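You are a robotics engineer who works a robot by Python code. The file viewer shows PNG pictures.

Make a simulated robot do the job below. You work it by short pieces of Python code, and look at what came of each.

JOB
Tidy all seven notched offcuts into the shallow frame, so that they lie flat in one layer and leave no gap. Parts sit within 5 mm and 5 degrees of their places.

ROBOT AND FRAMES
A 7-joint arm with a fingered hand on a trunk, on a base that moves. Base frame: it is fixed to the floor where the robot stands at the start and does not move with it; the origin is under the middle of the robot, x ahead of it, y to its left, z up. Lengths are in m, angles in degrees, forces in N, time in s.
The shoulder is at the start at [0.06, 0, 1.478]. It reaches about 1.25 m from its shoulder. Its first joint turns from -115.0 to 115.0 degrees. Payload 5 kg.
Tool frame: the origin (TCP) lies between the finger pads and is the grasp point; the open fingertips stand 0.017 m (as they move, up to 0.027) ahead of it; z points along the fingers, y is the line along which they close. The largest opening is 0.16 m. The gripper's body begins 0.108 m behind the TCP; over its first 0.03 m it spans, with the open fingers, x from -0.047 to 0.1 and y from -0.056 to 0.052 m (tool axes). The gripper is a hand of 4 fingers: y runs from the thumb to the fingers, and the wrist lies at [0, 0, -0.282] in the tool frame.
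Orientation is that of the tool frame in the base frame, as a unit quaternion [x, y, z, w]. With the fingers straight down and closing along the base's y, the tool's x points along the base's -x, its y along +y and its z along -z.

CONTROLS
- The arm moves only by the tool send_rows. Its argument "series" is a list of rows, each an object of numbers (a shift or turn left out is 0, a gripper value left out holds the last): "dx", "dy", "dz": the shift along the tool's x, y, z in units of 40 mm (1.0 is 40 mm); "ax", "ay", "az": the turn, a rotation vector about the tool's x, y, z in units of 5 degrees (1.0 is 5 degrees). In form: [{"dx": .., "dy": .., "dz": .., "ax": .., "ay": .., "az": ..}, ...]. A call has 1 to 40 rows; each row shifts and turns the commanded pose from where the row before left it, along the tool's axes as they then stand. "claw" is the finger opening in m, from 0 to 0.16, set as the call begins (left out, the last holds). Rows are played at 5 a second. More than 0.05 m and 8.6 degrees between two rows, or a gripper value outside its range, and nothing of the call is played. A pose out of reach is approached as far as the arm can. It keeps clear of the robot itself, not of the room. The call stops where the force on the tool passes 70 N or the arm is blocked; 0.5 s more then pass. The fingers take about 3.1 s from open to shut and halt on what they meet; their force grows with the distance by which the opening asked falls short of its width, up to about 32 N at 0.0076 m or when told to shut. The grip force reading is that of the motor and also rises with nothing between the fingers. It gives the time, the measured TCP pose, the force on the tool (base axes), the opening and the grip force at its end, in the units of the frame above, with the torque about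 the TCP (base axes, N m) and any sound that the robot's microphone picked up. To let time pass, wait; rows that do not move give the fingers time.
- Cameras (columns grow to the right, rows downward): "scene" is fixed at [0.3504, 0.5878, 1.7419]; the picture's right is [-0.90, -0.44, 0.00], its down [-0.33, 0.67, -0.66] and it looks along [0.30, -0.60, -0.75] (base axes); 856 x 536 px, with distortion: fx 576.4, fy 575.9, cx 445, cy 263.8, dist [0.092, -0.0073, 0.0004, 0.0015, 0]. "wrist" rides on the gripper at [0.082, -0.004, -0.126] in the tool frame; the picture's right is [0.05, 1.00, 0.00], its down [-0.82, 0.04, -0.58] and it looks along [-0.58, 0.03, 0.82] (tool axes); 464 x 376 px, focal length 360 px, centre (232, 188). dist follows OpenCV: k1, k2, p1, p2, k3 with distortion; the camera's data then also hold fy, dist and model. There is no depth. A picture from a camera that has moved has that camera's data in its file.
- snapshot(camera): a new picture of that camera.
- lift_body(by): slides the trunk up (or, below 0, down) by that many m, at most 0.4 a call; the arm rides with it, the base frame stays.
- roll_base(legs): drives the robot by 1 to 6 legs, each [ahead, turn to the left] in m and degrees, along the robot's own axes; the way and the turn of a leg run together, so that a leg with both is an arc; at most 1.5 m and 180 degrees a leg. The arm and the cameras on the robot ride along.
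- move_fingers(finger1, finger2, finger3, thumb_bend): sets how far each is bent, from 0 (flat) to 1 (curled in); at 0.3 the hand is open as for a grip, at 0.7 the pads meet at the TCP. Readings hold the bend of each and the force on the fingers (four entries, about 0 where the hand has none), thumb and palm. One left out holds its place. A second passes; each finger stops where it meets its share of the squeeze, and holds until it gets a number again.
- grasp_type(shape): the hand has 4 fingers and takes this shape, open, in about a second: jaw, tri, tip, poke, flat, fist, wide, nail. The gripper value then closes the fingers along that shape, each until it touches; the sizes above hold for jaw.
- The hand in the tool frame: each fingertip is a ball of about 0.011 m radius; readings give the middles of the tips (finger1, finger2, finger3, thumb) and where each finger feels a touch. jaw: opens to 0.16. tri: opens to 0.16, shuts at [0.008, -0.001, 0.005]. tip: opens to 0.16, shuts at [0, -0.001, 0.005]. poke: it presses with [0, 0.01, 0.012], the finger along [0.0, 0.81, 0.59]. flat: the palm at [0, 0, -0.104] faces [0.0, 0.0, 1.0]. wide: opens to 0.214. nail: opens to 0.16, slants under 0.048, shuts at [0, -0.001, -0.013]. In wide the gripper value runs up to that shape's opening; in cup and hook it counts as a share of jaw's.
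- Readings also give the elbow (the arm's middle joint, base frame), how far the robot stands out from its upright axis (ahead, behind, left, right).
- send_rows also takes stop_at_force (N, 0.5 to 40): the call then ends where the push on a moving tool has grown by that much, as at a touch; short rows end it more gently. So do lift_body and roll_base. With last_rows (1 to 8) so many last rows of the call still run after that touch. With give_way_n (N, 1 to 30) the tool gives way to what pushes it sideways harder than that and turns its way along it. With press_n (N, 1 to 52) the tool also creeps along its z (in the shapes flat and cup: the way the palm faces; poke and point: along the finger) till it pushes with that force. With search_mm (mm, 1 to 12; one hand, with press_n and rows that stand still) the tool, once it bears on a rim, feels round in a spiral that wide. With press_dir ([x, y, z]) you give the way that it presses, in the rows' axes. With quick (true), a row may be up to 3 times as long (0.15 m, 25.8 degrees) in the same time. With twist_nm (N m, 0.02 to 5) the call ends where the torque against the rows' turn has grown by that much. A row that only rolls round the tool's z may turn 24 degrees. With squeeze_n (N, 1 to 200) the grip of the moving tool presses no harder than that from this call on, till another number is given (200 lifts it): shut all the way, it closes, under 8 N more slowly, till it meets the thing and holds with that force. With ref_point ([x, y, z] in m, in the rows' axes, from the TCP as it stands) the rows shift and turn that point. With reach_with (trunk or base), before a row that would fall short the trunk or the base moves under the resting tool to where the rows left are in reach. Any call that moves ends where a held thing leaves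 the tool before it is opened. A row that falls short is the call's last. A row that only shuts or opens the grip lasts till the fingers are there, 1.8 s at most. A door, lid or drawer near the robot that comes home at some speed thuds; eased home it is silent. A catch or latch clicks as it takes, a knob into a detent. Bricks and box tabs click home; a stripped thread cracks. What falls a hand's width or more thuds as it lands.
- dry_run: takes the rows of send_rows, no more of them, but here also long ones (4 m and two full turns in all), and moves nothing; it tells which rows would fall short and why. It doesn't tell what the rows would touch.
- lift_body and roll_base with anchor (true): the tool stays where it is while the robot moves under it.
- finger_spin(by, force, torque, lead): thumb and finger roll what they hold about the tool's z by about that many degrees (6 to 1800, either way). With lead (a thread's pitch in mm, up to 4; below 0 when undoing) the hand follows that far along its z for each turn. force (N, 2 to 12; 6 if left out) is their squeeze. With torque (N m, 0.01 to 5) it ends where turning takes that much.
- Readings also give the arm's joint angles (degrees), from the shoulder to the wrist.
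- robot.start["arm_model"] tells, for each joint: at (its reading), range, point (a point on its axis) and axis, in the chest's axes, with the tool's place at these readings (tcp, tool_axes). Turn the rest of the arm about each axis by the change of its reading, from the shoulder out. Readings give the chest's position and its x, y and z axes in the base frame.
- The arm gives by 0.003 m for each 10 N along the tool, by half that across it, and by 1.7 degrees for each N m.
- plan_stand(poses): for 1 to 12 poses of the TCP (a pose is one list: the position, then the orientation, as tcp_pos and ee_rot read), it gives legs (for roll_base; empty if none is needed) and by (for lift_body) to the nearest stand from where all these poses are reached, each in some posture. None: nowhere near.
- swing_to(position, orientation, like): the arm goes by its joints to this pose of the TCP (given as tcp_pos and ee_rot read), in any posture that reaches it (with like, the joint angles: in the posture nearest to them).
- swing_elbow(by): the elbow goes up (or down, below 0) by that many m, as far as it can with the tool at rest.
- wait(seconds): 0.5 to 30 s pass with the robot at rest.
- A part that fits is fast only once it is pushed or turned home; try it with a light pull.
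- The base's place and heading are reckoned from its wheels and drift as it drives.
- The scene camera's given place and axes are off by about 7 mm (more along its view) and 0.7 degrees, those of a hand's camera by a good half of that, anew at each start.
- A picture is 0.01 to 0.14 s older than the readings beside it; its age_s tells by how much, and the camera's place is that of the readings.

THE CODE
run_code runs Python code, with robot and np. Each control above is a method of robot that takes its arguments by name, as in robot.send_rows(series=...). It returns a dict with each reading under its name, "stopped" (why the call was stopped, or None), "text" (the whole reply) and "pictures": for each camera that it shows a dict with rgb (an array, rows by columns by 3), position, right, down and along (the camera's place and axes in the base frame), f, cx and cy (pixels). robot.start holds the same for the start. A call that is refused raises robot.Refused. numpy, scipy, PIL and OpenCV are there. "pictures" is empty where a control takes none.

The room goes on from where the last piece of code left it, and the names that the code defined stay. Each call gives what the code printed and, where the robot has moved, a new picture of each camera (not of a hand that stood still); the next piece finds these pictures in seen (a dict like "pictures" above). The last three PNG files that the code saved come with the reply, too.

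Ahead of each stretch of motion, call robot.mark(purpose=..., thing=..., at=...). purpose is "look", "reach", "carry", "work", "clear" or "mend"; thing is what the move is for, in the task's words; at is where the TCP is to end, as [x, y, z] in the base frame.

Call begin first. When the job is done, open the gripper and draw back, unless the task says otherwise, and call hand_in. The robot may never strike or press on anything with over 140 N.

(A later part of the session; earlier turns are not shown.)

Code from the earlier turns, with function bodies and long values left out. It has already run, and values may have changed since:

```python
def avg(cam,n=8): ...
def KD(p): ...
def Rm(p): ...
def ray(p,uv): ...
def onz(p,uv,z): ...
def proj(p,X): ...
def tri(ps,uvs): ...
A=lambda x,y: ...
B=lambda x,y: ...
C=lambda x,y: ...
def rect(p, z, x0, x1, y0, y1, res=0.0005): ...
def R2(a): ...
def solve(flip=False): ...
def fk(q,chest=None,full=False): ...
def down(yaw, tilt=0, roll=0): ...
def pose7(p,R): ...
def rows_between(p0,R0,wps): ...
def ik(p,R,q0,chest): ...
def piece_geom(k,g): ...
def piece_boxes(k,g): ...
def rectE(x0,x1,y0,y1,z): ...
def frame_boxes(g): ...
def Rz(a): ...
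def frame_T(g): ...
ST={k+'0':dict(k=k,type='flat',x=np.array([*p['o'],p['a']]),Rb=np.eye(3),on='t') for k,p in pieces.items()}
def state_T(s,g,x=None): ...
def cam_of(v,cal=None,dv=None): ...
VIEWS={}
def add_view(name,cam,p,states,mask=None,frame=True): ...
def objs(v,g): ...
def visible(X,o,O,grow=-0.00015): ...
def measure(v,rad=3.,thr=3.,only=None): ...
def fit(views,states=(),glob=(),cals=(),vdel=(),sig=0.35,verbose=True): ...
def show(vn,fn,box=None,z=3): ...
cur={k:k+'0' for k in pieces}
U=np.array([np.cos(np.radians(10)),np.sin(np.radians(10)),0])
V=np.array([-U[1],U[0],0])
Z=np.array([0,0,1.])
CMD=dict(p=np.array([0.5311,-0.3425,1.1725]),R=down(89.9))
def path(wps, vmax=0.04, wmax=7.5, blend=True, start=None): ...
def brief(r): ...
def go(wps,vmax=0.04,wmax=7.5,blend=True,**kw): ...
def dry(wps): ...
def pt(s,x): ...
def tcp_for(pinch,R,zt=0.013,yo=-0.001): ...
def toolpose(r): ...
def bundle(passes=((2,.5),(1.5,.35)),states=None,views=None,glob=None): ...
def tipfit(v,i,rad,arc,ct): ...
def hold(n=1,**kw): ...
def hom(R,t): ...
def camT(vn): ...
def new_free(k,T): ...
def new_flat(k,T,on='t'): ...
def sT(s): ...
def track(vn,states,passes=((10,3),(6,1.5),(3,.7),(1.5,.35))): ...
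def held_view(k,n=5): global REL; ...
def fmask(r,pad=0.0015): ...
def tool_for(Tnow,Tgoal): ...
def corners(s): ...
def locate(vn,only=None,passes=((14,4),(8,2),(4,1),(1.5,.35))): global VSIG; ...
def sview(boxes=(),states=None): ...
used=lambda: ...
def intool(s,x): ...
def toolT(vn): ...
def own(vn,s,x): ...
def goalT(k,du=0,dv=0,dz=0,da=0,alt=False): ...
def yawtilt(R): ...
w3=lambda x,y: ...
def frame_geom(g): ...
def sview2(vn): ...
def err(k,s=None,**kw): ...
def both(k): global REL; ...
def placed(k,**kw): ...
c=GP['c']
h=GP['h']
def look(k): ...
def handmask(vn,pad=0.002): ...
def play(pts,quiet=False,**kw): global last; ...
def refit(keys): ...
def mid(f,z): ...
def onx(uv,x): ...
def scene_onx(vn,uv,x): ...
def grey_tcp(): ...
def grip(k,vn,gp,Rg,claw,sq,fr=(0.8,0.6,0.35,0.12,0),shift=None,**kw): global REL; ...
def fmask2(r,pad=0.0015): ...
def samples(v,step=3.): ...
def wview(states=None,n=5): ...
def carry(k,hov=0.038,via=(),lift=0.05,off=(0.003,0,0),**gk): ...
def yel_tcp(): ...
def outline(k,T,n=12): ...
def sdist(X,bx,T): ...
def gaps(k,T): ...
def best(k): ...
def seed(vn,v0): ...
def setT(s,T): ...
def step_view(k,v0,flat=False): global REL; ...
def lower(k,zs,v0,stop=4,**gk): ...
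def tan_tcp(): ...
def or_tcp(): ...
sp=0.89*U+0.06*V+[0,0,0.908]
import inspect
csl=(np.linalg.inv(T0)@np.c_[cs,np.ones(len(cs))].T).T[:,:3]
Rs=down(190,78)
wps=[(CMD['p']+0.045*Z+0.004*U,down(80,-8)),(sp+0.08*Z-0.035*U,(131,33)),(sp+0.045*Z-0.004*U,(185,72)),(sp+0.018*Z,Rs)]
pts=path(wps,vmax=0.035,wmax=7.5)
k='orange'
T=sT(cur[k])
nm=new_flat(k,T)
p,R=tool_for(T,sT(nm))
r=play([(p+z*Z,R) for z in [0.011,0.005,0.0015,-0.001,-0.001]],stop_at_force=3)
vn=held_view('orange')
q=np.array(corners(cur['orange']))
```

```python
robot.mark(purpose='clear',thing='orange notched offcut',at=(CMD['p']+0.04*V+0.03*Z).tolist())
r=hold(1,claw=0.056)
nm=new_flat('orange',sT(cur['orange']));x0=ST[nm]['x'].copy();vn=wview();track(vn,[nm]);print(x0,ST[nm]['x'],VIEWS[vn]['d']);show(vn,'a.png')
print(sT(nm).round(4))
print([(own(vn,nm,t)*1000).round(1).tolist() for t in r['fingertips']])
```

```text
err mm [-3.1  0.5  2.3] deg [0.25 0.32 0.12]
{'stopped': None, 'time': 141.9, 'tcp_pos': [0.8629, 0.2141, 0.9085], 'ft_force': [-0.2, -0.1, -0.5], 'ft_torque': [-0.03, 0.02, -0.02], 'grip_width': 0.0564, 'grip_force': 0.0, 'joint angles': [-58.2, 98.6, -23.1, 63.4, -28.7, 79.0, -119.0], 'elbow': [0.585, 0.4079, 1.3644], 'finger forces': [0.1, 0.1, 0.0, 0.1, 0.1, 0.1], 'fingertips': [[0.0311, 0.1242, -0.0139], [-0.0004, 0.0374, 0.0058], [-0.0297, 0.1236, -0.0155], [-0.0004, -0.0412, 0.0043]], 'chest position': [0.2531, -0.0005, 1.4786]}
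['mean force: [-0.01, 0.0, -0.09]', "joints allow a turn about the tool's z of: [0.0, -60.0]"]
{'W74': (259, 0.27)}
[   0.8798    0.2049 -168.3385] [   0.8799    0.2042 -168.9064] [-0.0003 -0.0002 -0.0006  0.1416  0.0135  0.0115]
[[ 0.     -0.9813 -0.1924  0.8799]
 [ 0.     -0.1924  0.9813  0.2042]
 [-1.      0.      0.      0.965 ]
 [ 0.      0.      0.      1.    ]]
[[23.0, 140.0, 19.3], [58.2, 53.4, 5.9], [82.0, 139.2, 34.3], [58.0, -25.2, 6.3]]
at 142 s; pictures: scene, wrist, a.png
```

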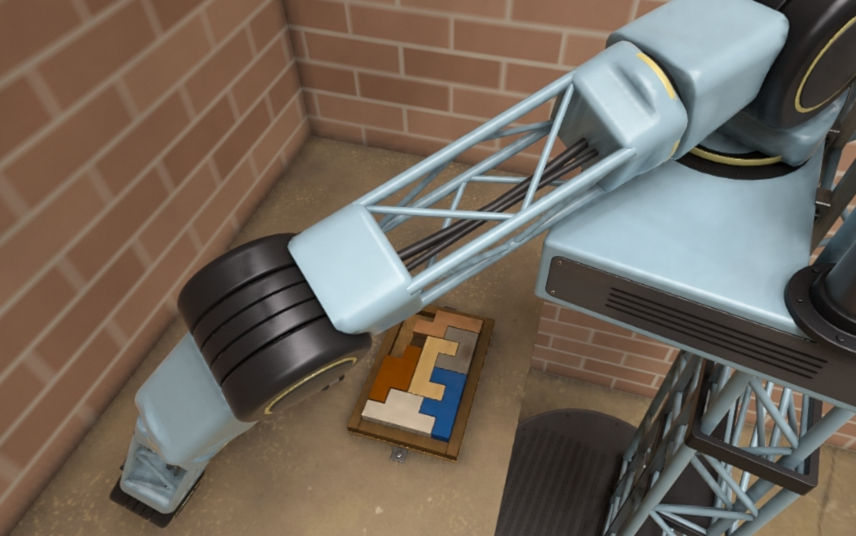

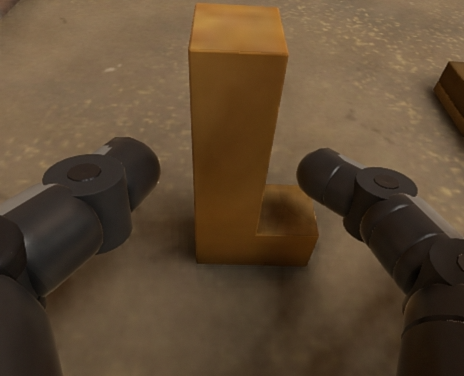

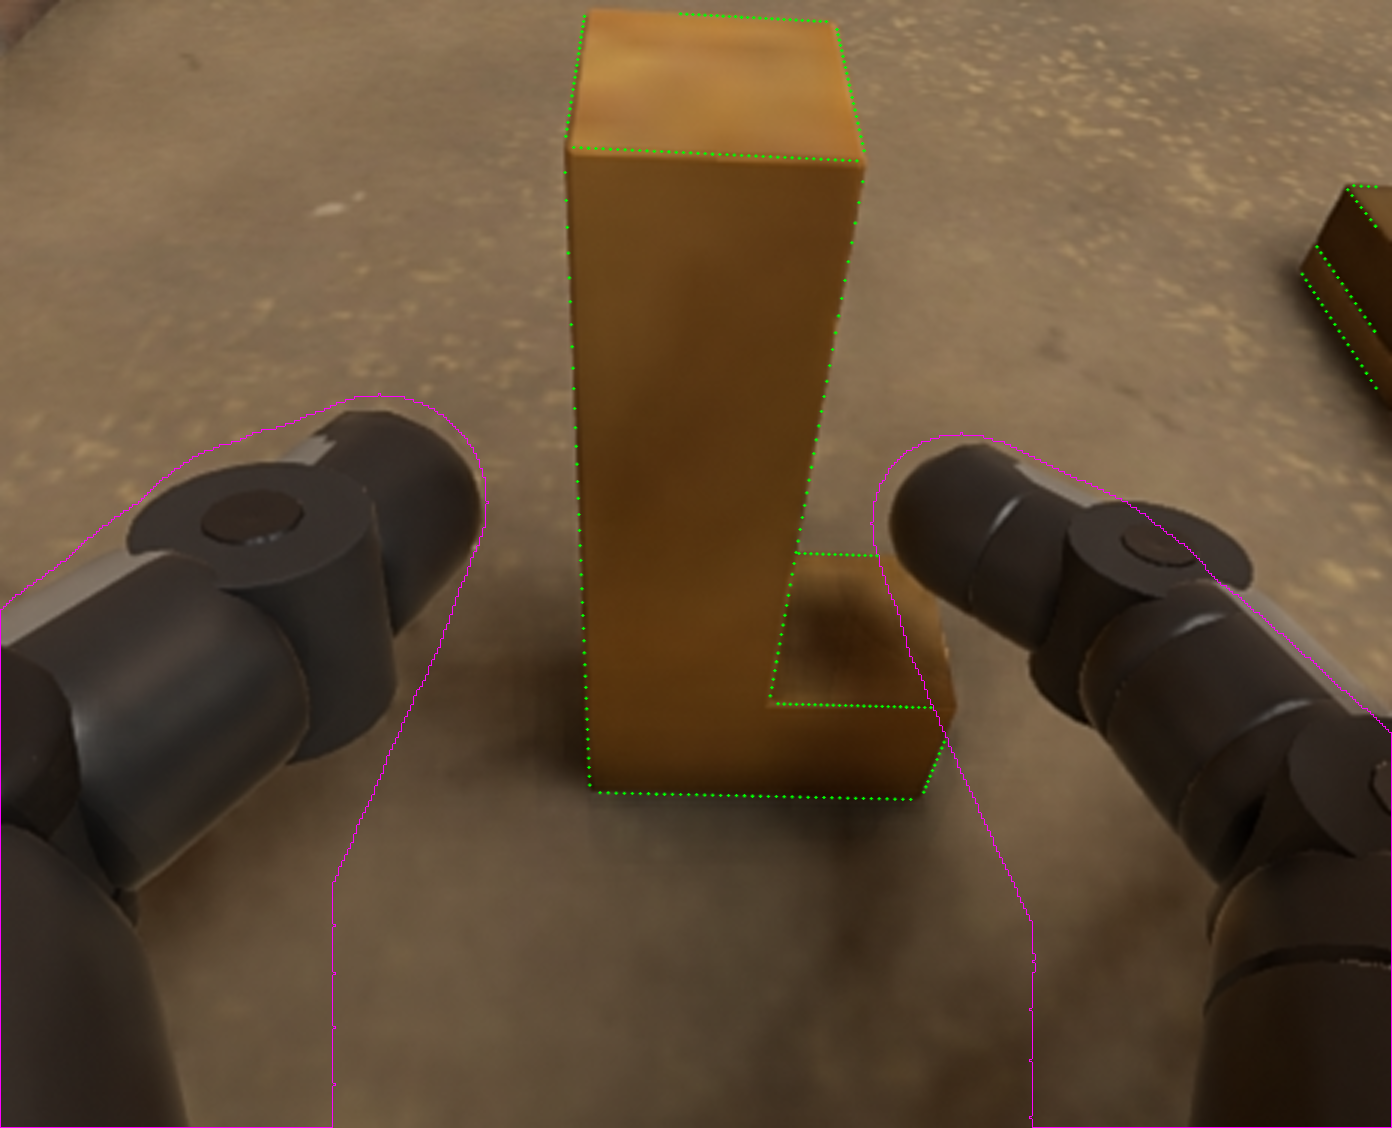

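```python
s=cur['orange'];Ts=sT(s);y2=np.degrees(np.arctan2(-Ts[1,1],-Ts[0,1]));R2=down(y2,82)
g2=tcp_for(pt(s,[1.5*c,0.5*c,-0.0096]),R2,zt=0.005,yo=-0.002);print(y2,g2,g2@U,g2@V)
pre2=g2-0.032*R2[:,2]+0.006*Z
def seg(a,b,r,n=8): return [np.r_[np.array(a)+(np.array(b)-np.array(a))*t,r] for t in np.linspace(0,1,n)]
def handpts(op=0.056):
    o=op/2+0.011
    H=seg([0,-o-.002,0.005],[0,-o-0.025,-0.04],0.014)+seg([0,-o-0.025,-0.04],[0,-0.05,-0.11],0.017)+seg([0,o,0.006],[0,o+0.025,-0.04],0.013)+seg([0,o+0.025,-0.04],[0,0.05,-0.11],0.015)
    for sx in (-1,1): H+=seg([0.03*sx,0.124,-0.015],[0.03*sx,0.05,-0.11],0.015)
    for x in(-.03,0,.03):
        for y in (-.035,0,.035): H+=seg([x,y,-0.125],[x,y,-0.15],0.022,2)
    H+=[np.r_[0.082,-0.004,-0.126,0.028]]+seg([0,0,-0.17],[0,0,-0.282],0.05,4)+[np.r_[0,0,-0.282,0.065]]
    return np.array(H)
def boxd(P,lo,hi): return np.linalg.norm(np.maximum(np.maximum(lo-P,P-hi),0),axis=1)
def clr(p,R,s,op=0.056):
    H=handpts(op);W=H[:,:3]@R.T+p;T=sT(s);L=(W-T[:3,3])@T[:3,:3]
    d=np.minimum(boxd(L,np.array([0,0,-h/2]),np.array([4*c,c,h/2])),boxd(L,np.array([3*c,0,-h/2]),np.array([4*c,2*c,h/2])))-H[:,3]
    return d.min(),(W[:,2]-H[:,3]).min()-0.8497,(1.114-W@U-H[:,3]).min()
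P0=CMD['p'].copy()
wps=[(P0+0.032*V+0.022*Z,CMD['R']),(sp+0.095*Z+0.035*V-0.005*U,(184,62)),(sp+0.115*Z-0.03*U+0.015*V,(145,38)),(sp+0.115*Z-0.045*U,(100,24)),(sp+0.115*Z-0.03*U-0.02*V,(55,38)),(pre2+0.065*Z-0.005*V,(17,66)),(pre2,R2)]
pts=path(wps,vmax=0.04,wmax=7.8);print(len(pts))
for p,R in pts: print(p.round(3),np.round(clr(p,R,s),3))
dry(wps+[(g2,R2)])
```

```text
11.093597363344177 [0.8704 0.1876 0.9222] 0.8897594191213564 0.03356835317959471
31
[0.863 0.229 0.917] [0.01  0.026 0.143]
[0.859 0.244 0.946] [0.02  0.056 0.143]
[0.857 0.246 0.979] [0.022 0.092 0.144]
[0.854 0.245 1.001] [0.031 0.116 0.131]
[0.85  0.242 1.007] [0.032 0.123 0.114]
[0.847 0.238 1.011] [0.032 0.127 0.098]
[0.843 0.234 1.014] [0.034 0.133 0.085]
[0.84  0.23  1.018] [0.036 0.139 0.075]
[0.836 0.226 1.021] [0.039 0.146 0.069]
[0.833 0.222 1.023] [0.04  0.151 0.064]
[0.831 0.219 1.023] [0.041 0.151 0.062]
[0.829 0.217 1.023] [0.041 0.152 0.063]
[0.827 0.214 1.023] [0.042 0.153 0.066]
[0.825 0.211 1.023] [0.044 0.154 0.072]
[0.823 0.208 1.023] [0.046 0.154 0.08 ]
[0.823 0.205 1.023] [0.049 0.155 0.083]
[0.825 0.202 1.023] [0.051 0.154 0.076]
[0.828 0.2   1.023] [0.049 0.154 0.069]
[0.831 0.197 1.023] [0.046 0.154 0.064]
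[0.834 0.194 1.023] [0.044 0.154 0.062]
[0.837 0.191 1.023] [0.042 0.154 0.063]
[0.841 0.188 1.022] [0.04  0.151 0.065]
[0.846 0.182 1.019] [0.037 0.147 0.068]
[0.853 0.176 1.014] [0.034 0.142 0.074]
[0.859 0.17  1.01 ] [0.031 0.136 0.083]
[0.865 0.164 1.006] [0.029 0.129 0.092]
[0.871 0.158 1.002] [0.03  0.121 0.087]
[0.876 0.154 0.993] [0.029 0.108 0.083]
[0.877 0.154 0.97 ] [0.024 0.082 0.083]
[0.877 0.156 0.941] [0.022 0.05  0.084]
[0.877 0.156 0.933] [0.021 0.04  0.084]
every row is in reach
at 142 s; pictures: scene, wrist
```

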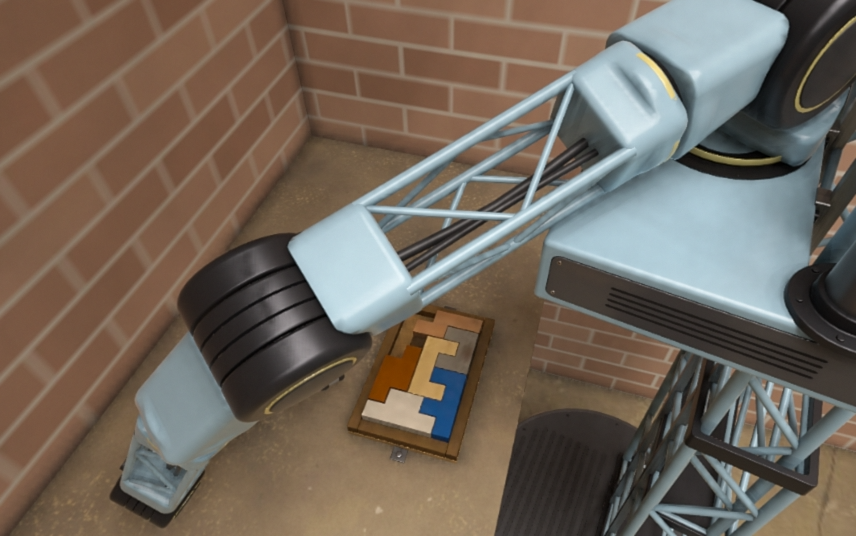

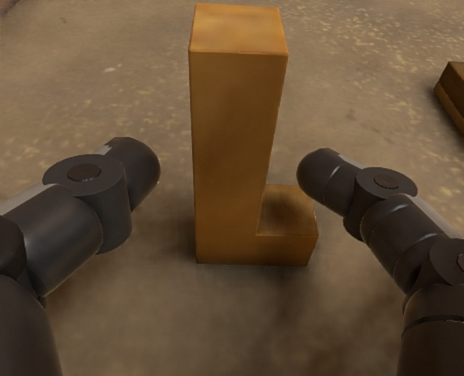

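```python
wps=[(P0+0.034*V+0.02*Z,CMD['R']),(sp+0.10*Z+0.037*V-0.005*U,(184,62)),(sp+0.12*Z-0.03*U+0.015*V,(145,38)),(sp+0.12*Z-0.045*U,(100,24)),(sp+0.12*Z-0.03*U-0.02*V,(55,38)),(pre2+0.07*Z-0.007*V,(17,66)),(pre2,R2)]
pts=path(wps,vmax=0.032,wmax=7.8)
robot.mark(purpose='reach',thing='orange notched offcut',at=g2.tolist())
r=play(pts+[pts[-1]])
x0=ST[s]['x'].copy();vn=wview();track(vn,[s]);print(x0,ST[s]['x'],VIEWS[vn]['d']);show(vn,'a.png')
print([(own(vn,s,t)*1000).round(1).tolist() for t in r['fingertips']])
```

```text
err mm [-4.5  0.4  2.6] deg [0.01 0.34 0.28]
{'stopped': None, 'time': 149.0, 'tcp_pos': [0.872, 0.1569, 0.9352], 'ft_force': [0.0, 0.1, 0.0], 'ft_torque': [0.02, 0.02, 0.0], 'grip_width': 0.0565, 'grip_force': 0.1, 'joint angles': [13.6, 91.7, 3.5, 77.9, 63.4, 83.4, -78.7], 'elbow': [0.7996, -0.1124, 1.4199], 'finger forces': [0.1, 0.0, 0.0, 0.1, 0.1, 0.0], 'fingertips': [[0.03, 0.1233, -0.0147], [-0.0004, 0.0374, 0.0058], [-0.0297, 0.1236, -0.0155], [-0.0004, -0.0412, 0.0043]], 'chest position': [0.2532, -0.0008, 1.4771]}
["joints allow a turn about the tool's z of: [250.0, -120.0]"]
{'W75': (255, 0.16)}
[   0.8799    0.2042 -168.9064] [   0.8799    0.2048 -168.9662] [ 0.0004  0.     -0.0002  0.0256 -0.0114 -0.0139]
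[[-0.9, -108.7, -57.2], [31.5, -22.5, -41.5], [58.1, -108.7, -66.3], [30.8, 56.0, -43.3]]
at 149 s; pictures: scene, wrist, a.png
```

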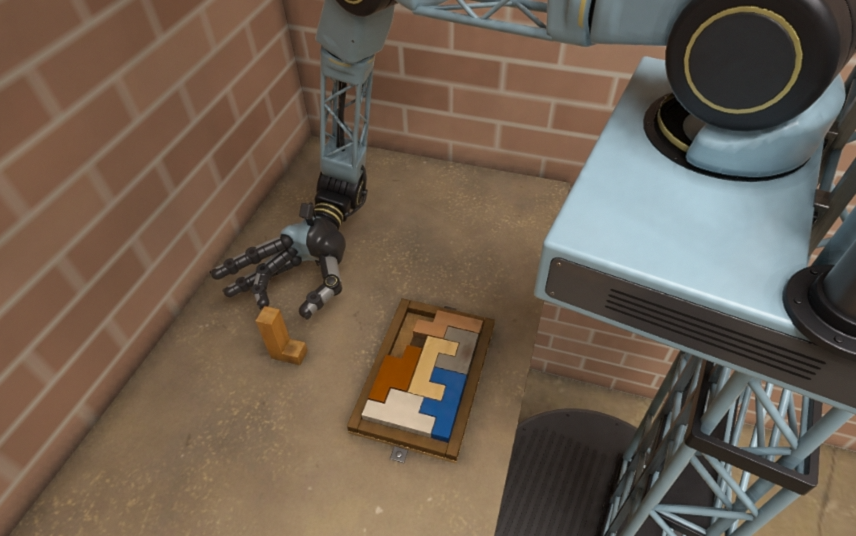

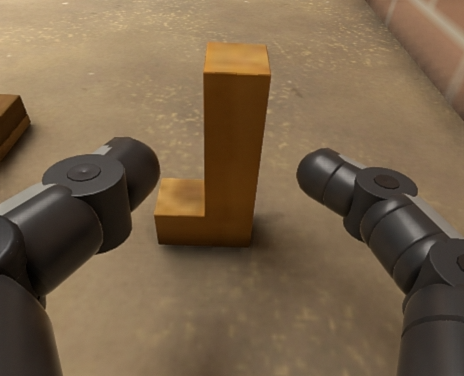

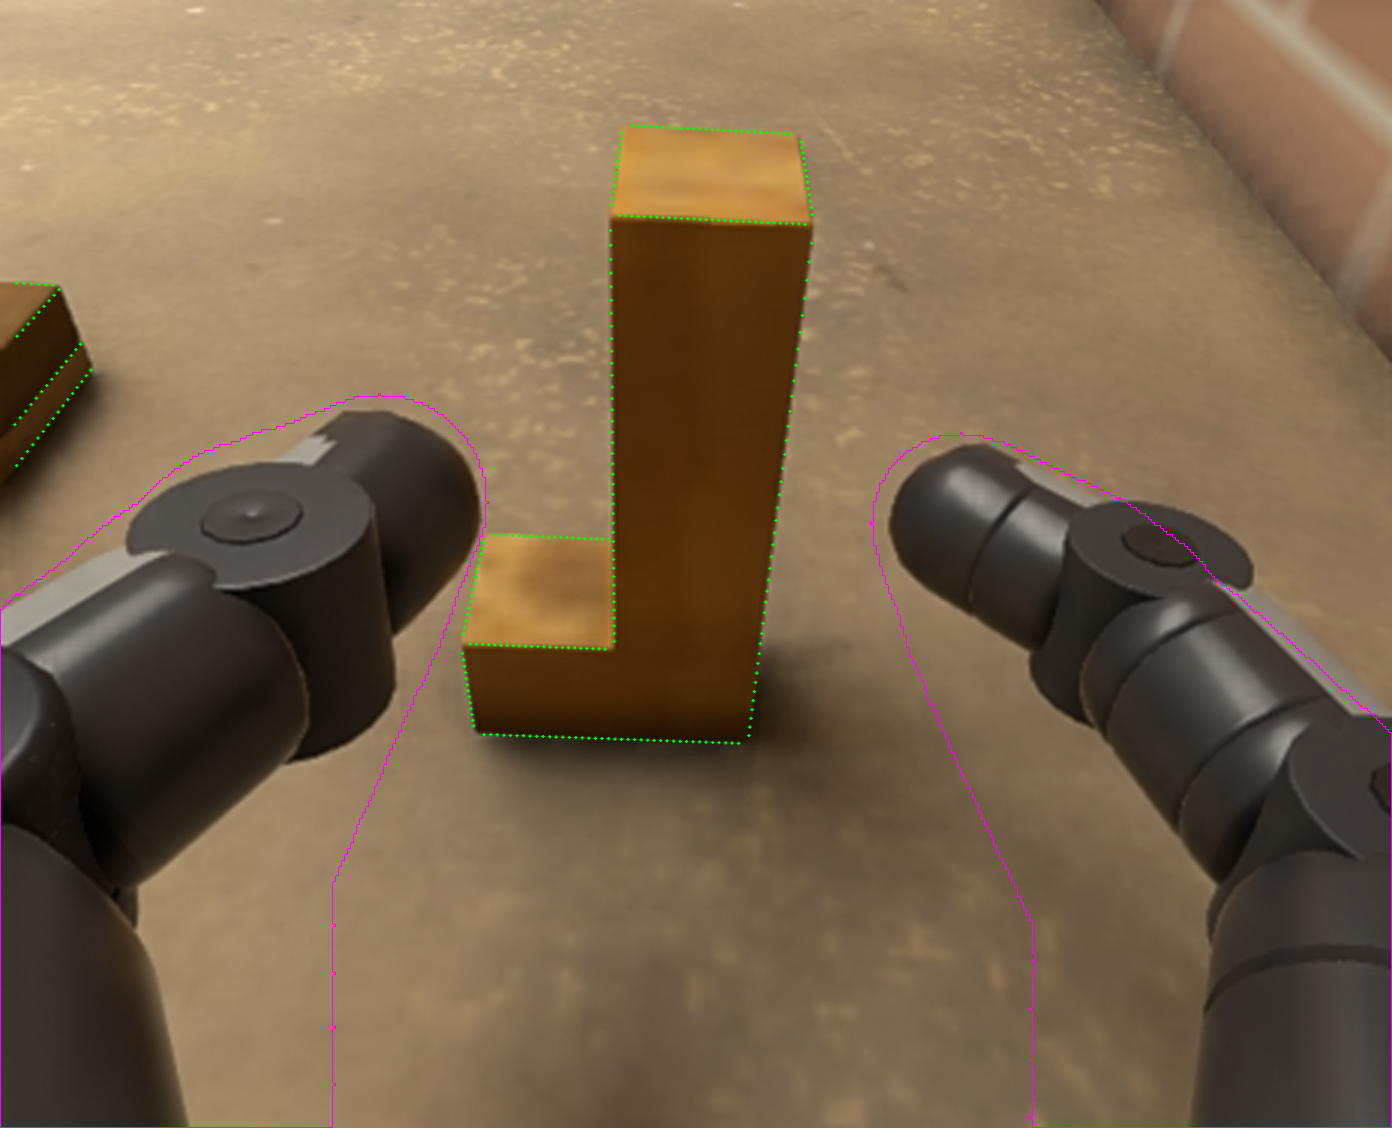

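```python
Ts=sT(s);y2=np.degrees(np.arctan2(-Ts[1,1],-Ts[0,1]));R2=down(y2,82)
g2=tcp_for(pt(s,[1.5*c,0.5*c,-0.0092]),R2,zt=0.005,yo=-0.002)
off=toolT(vn)[:3,3]-CMD['p'];g=g2-off;d=CMD['p']-g;print(off,d)
r=play([(g+f*d,R2) for f in (0.75,0.42,0.17,0.04,0,0)],claw=0.042)
v0=vn;x0=ST[s]['x'].copy();vn=wview();track(vn,[s]);print(x0,ST[s]['x'],VIEWS[vn]['d']);show(vn,'a.png')
print([(own(vn,s,t)*1000).round(1).tolist() for t in r['fingertips']])
```

```text
[-0.0021 -0.001   0.0023] [ 0.0041 -0.033   0.0127]
err mm [-3.2  0.1  2.2] deg [-0.1   0.33  0.33]
{'stopped': None, 'time': 150.4, 'tcp_pos': [0.8692, 0.1896, 0.9221], 'ft_force': [1.0, 0.4, 0.1], 'ft_torque': [0.02, 0.0, 0.05], 'grip_width': 0.0433, 'grip_force': 0.1, 'joint angles': [12.1, 93.0, 5.4, 77.7, 64.5, 81.0, -78.9], 'elbow': [0.7967, -0.0972, 1.4075], 'finger forces': [0.1, 0.1, 0.0, 0.0, 0.0, 0.0], 'fingertips': [[0.0298, 0.1248, -0.0151], [0.0, 0.0304, 0.0059], [-0.0307, 0.1237, -0.0144], [-0.0002, -0.0346, 0.0039]], 'chest position': [0.2531, -0.0009, 1.4771]}
["joints allow a turn about the tool's z of: [250.0, -110.0]"]
{'W76': (206, 0.14)}
[   0.8799    0.2048 -168.9662] [   0.881     0.2051 -169.1601] [ 0.     -0.     -0.     -0.005   0.0084 -0.0093]
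[[11.6, -112.9, -23.8], [43.4, -18.2, -7.7], [71.6, -111.4, -31.6], [43.0, 46.8, -10.1]]
at 150 s; pictures: scene, wrist, a.png
```

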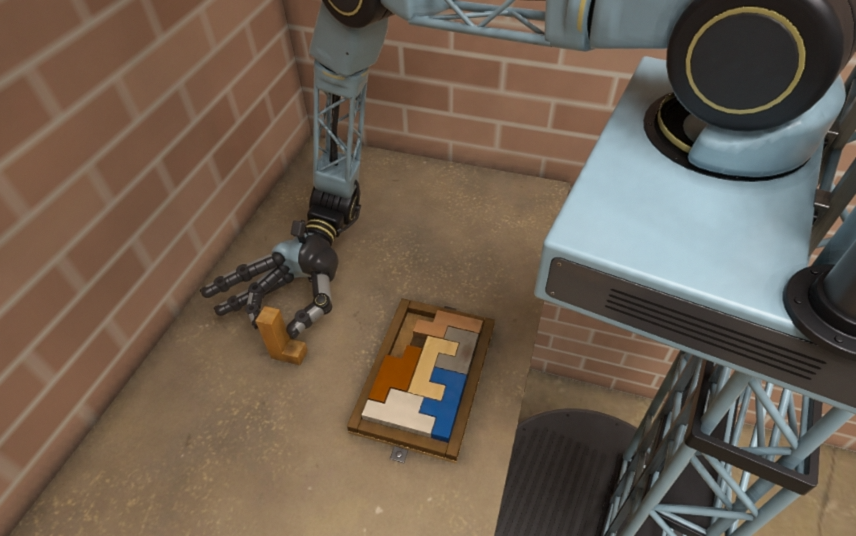

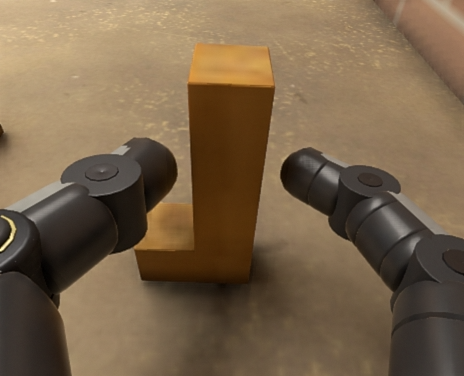

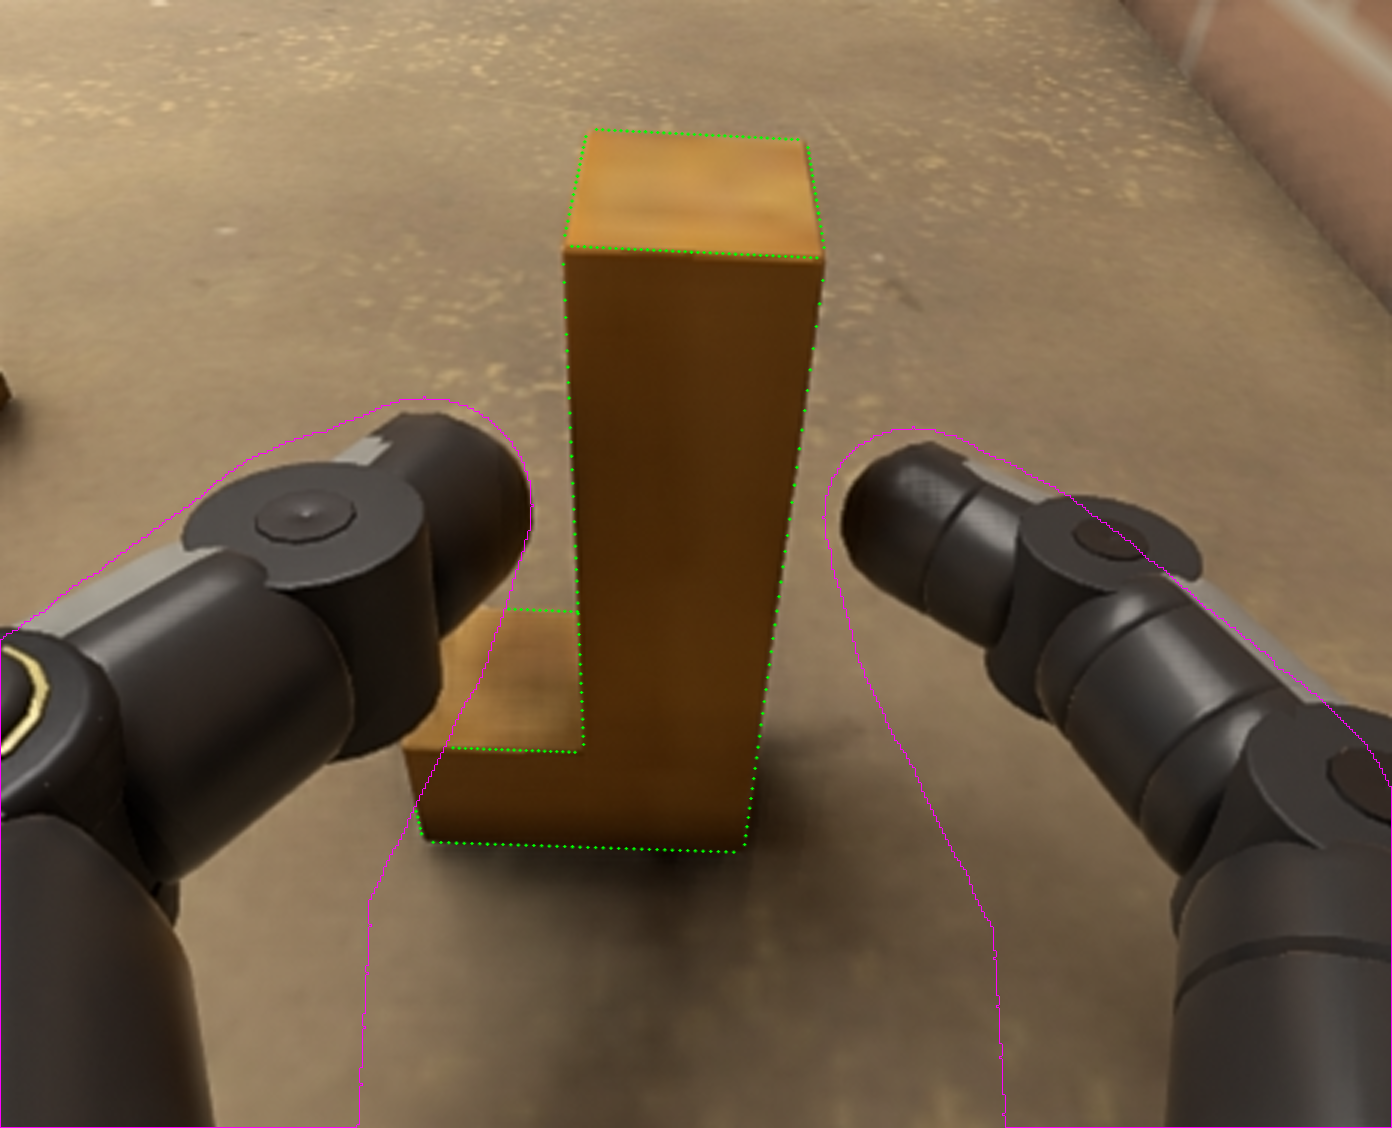

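```python
r=hold(2,claw=0.013,squeeze_n=21)
nm=new_flat('orange',sT(cur['orange']));x0=ST[nm]['x'].copy();vn=wview();track(vn,[nm]);print(x0,ST[nm]['x'],VIEWS[vn]['d']);show(vn,'a.png')
REL=np.linalg.inv(camT(vn))@sT(nm)
print([(own(vn,nm,t)*1000).round(1).tolist() for t in r['fingertips']])
print(best('orange'))
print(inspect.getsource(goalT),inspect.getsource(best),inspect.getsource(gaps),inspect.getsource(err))
```

```text
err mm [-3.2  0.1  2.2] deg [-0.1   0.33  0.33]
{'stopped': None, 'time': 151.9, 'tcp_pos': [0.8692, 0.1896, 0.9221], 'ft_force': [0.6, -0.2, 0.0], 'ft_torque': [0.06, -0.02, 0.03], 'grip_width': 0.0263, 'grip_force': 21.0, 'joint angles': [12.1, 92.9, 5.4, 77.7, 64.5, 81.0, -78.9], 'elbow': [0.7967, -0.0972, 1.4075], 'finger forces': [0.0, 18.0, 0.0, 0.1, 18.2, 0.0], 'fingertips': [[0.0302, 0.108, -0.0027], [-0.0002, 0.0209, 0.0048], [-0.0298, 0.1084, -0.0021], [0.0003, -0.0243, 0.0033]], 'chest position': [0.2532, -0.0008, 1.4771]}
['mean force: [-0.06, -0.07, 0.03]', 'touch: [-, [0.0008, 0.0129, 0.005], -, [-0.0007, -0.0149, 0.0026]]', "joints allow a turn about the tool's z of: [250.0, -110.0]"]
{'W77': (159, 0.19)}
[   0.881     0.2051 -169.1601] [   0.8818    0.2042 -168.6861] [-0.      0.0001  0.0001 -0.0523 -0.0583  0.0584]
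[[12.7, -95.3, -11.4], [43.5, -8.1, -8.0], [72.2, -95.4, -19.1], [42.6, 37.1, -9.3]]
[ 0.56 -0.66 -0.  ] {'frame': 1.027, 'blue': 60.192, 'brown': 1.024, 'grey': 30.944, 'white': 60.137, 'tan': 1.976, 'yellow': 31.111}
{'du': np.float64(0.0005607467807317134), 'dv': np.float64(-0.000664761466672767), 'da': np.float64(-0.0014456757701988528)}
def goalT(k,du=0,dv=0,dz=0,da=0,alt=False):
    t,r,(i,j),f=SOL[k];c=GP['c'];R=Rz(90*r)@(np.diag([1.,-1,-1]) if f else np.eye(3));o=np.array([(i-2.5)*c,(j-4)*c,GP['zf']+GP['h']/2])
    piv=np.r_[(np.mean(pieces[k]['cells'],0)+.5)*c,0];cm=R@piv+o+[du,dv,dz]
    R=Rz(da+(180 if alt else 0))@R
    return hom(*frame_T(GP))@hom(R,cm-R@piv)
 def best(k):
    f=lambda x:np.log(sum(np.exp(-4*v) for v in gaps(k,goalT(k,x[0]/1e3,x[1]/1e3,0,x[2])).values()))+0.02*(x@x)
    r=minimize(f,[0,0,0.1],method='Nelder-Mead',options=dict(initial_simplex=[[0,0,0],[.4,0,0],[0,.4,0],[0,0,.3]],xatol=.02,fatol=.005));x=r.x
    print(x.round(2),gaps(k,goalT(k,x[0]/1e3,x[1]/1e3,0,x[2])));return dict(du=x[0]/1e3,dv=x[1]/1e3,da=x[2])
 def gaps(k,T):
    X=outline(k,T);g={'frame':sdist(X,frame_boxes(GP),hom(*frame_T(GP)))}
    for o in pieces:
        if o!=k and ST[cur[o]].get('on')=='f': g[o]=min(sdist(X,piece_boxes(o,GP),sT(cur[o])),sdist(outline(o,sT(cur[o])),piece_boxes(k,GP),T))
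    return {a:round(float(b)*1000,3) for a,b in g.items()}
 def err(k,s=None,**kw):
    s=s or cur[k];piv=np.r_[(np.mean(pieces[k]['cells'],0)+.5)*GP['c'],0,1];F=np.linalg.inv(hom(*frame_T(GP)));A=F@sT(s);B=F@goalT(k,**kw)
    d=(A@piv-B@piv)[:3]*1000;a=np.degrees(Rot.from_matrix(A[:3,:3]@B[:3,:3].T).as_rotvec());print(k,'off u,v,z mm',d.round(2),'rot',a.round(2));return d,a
at 152 s; pictures: scene, wrist, a.png
```

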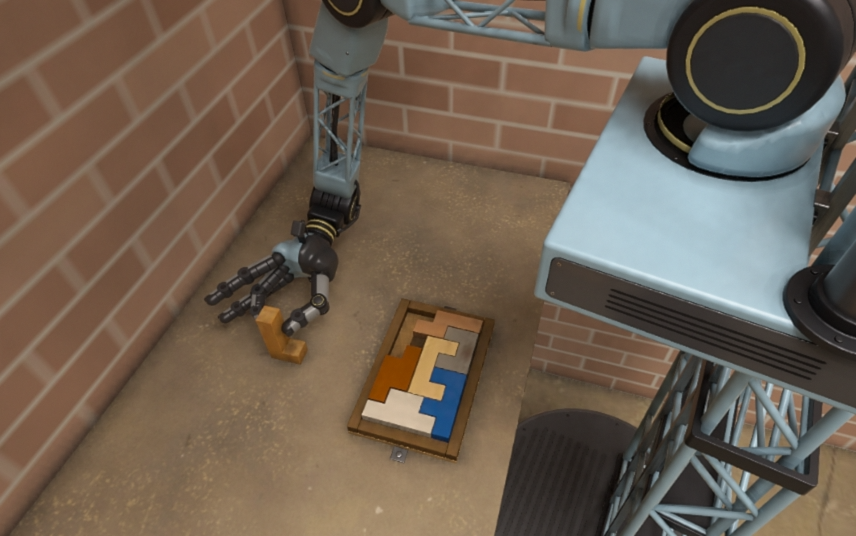

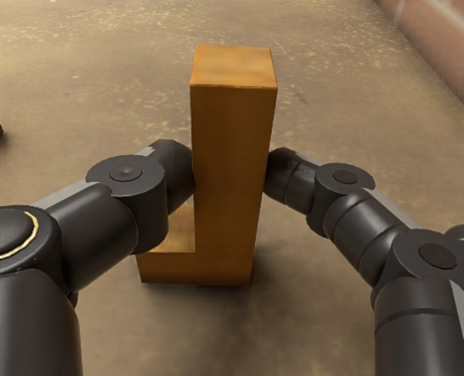

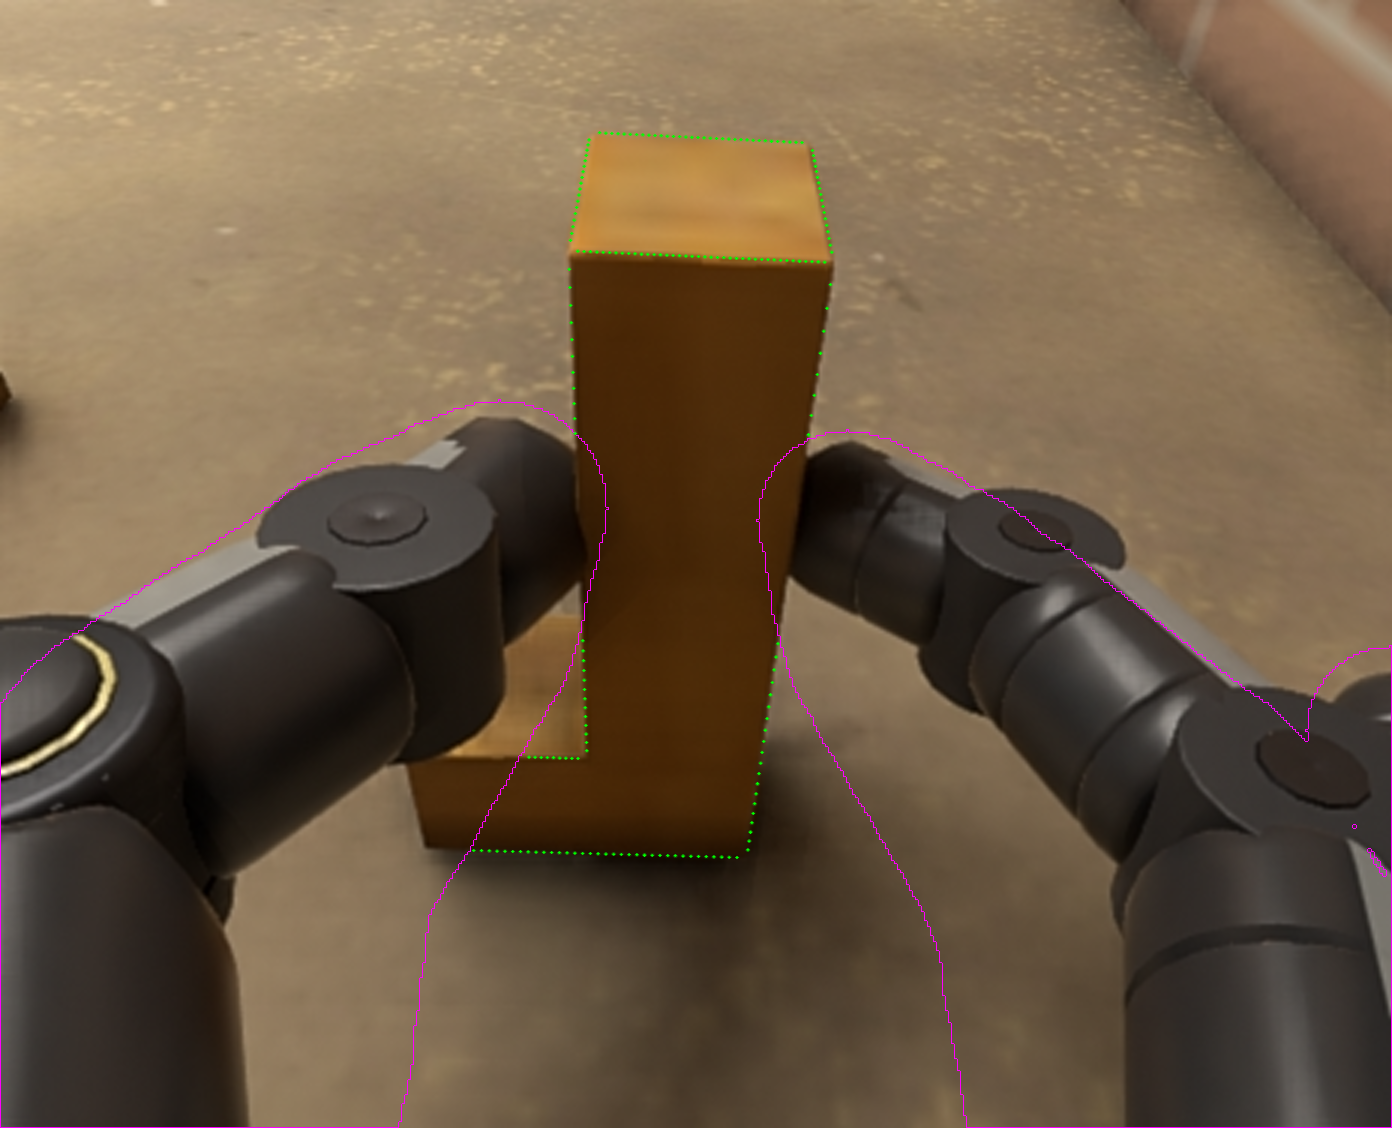

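```python
gk=dict(du=0.00056,dv=-0.00066,da=0)
k='orange';pg,Rg=tool_for(sT(cur[k]),goalT(k,**gk));print(pg,yawtilt(Rg),pg@U,pg@V)
T0=hom(CMD['R'],CMD['p']);cs=np.array(corners(cur['orange']));csl=(np.linalg.inv(T0)@np.c_[cs,np.ones(len(cs))].T).T[:,:3]
pgo=pg+[0.001,0,0];d=pgo-CMD['p'];d[2]=0;d/=np.linalg.norm(d)
wps=[(CMD['p']+0.035*Z+0.005*d,down(y2,79)),(pgo+0.06*Z-0.035*d,down(10.3,2)),(pgo+0.039*Z,Rg)]
pts=path(wps,vmax=0.035,wmax=7.0)
for p,R in pts:
    w=csl@R.T+p;m=(w@U)<0.74
    print(p.round(3),'over table',round(w[:,2].min()-0.8497,3),'over pieces',round(w[m,2].min()-0.8896,3) if m.any() else None)
dry(wps+[(pg,Rg)])
```

```text
[0.6775 0.0963 0.8867] (np.float64(10.3), array([-0.3, -8. ,  0. ])) 0.683934700046471 -0.022800985125753834
[0.87  0.188 0.937] over table 0.016 over pieces None
[0.861 0.184 0.952] over table 0.03 over pieces None
[0.847 0.178 0.954] over table 0.029 over pieces None
[0.834 0.171 0.953] over table 0.028 over pieces None
[0.82  0.164 0.952] over table 0.027 over pieces None
[0.806 0.157 0.952] over table 0.028 over pieces None
[0.792 0.151 0.951] over table 0.029 over pieces None
[0.778 0.144 0.95 ] over table 0.032 over pieces None
[0.764 0.137 0.949] over table 0.036 over pieces -0.004
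[0.75  0.13  0.949] over table 0.04 over pieces 0.001
[0.736 0.124 0.948] over table 0.045 over pieces 0.006
[0.722 0.117 0.947] over table 0.052 over pieces 0.012
[0.705 0.109 0.942] over table 0.054 over pieces 0.014
[0.685 0.099 0.93 ] over table 0.05 over pieces 0.01
[0.679 0.096 0.926] over table 0.048 over pieces 0.008
every row is in reach
at 152 s; pictures: scene, wrist
```

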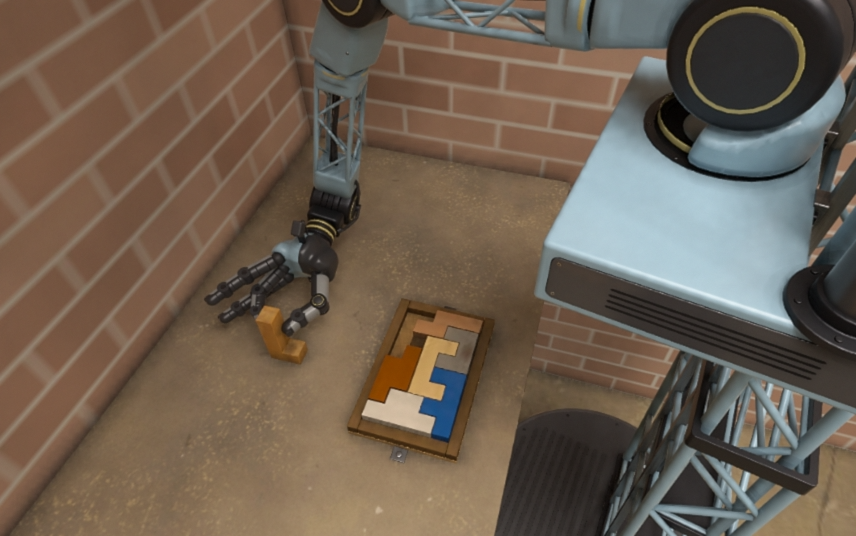

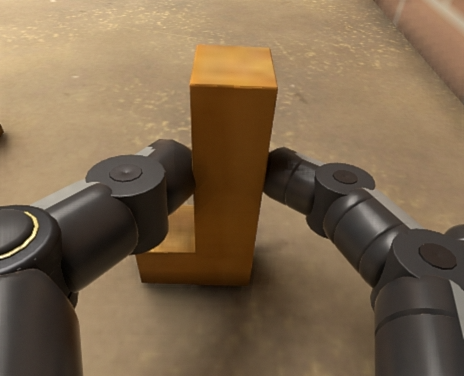

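```python
pgo=pg+[0.002,0,0]
wps=[(CMD['p']+0.05*Z+0.008*d,down(y2,76)),(pgo+0.072*Z-0.045*d,down(10.3,0)),(pgo+0.041*Z,Rg)]
pts=path(wps,vmax=0.035,wmax=7.0)
print([round((lambda w:(w[(w@U)<0.74,2].min()-0.8896) if ((w@U)<0.74).any() else 1)(csl@R.T+p),3) for p,R in pts])
robot.mark(purpose='carry',thing='orange notched offcut',at=pg.tolist())
r=play(pts+[pts[-1]])
vn,sn=both('orange');err('orange',**gk);print(gaps('orange',sT(cur['orange'])))
```

```text
[1, 1, 1, 1, 1, 1, 1, 1, 1, np.float64(0.012), np.float64(0.017), np.float64(0.022), np.float64(0.027), np.float64(0.025), np.float64(0.014), np.float64(0.01)]
err mm [-1.5 -1.   3.8] deg [-0.17  0.   -0.1 ]
{'stopped': None, 'time': 156.1, 'tcp_pos': [0.678, 0.0953, 0.9315], 'ft_force': [-0.2, -0.5, -0.2], 'ft_torque': [0.07, 0.03, 0.0], 'grip_width': 0.0259, 'grip_force': 21.2, 'joint angles': [-44.1, 67.2, -21.6, 132.7, 139.8, 19.2, -117.0], 'elbow': [0.6659, 0.3188, 1.6359], 'finger forces': [0.0, 18.1, 0.0, 0.1, 17.9, 0.0], 'fingertips': [[0.0304, 0.0946, 0.0053], [-0.0002, 0.0209, 0.0048], [-0.0298, 0.0947, 0.0051], [0.0003, -0.0243, 0.0033]], 'chest position': [0.2536, -0.0009, 1.4777]}
['touch: [-, [-0.0001, 0.0138, 0.0052], -, [0.0001, -0.0139, 0.0033]]', "joints allow a turn about the tool's z of: [310.0, -100.0]"]
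{'W78': (444, 0.33)}
orange7 slip in piece axes deg [-0.25 -0.88  0.09] mm [-0.2 -0.   0.9] sd [0.0001 0.0001 0.0002 0.112  0.229  0.0909] dv [ 0.0005  0.0003 -0.0006  0.0165 -0.0422  0.1602]
{'W78': (451, 0.31), 'S79': (214, 0.2)}
orange off u,v,z mm [ 2.19 -4.26 44.38] rot [0.63 0.37 0.2 ]
{'frame': -3.34, 'blue': 62.116, 'brown': 2.777, 'grey': 33.413, 'white': 64.017, 'tan': 4.32, 'yellow': 33.198}
at 156 s; pictures: scene, wrist, a.png, b.png
```

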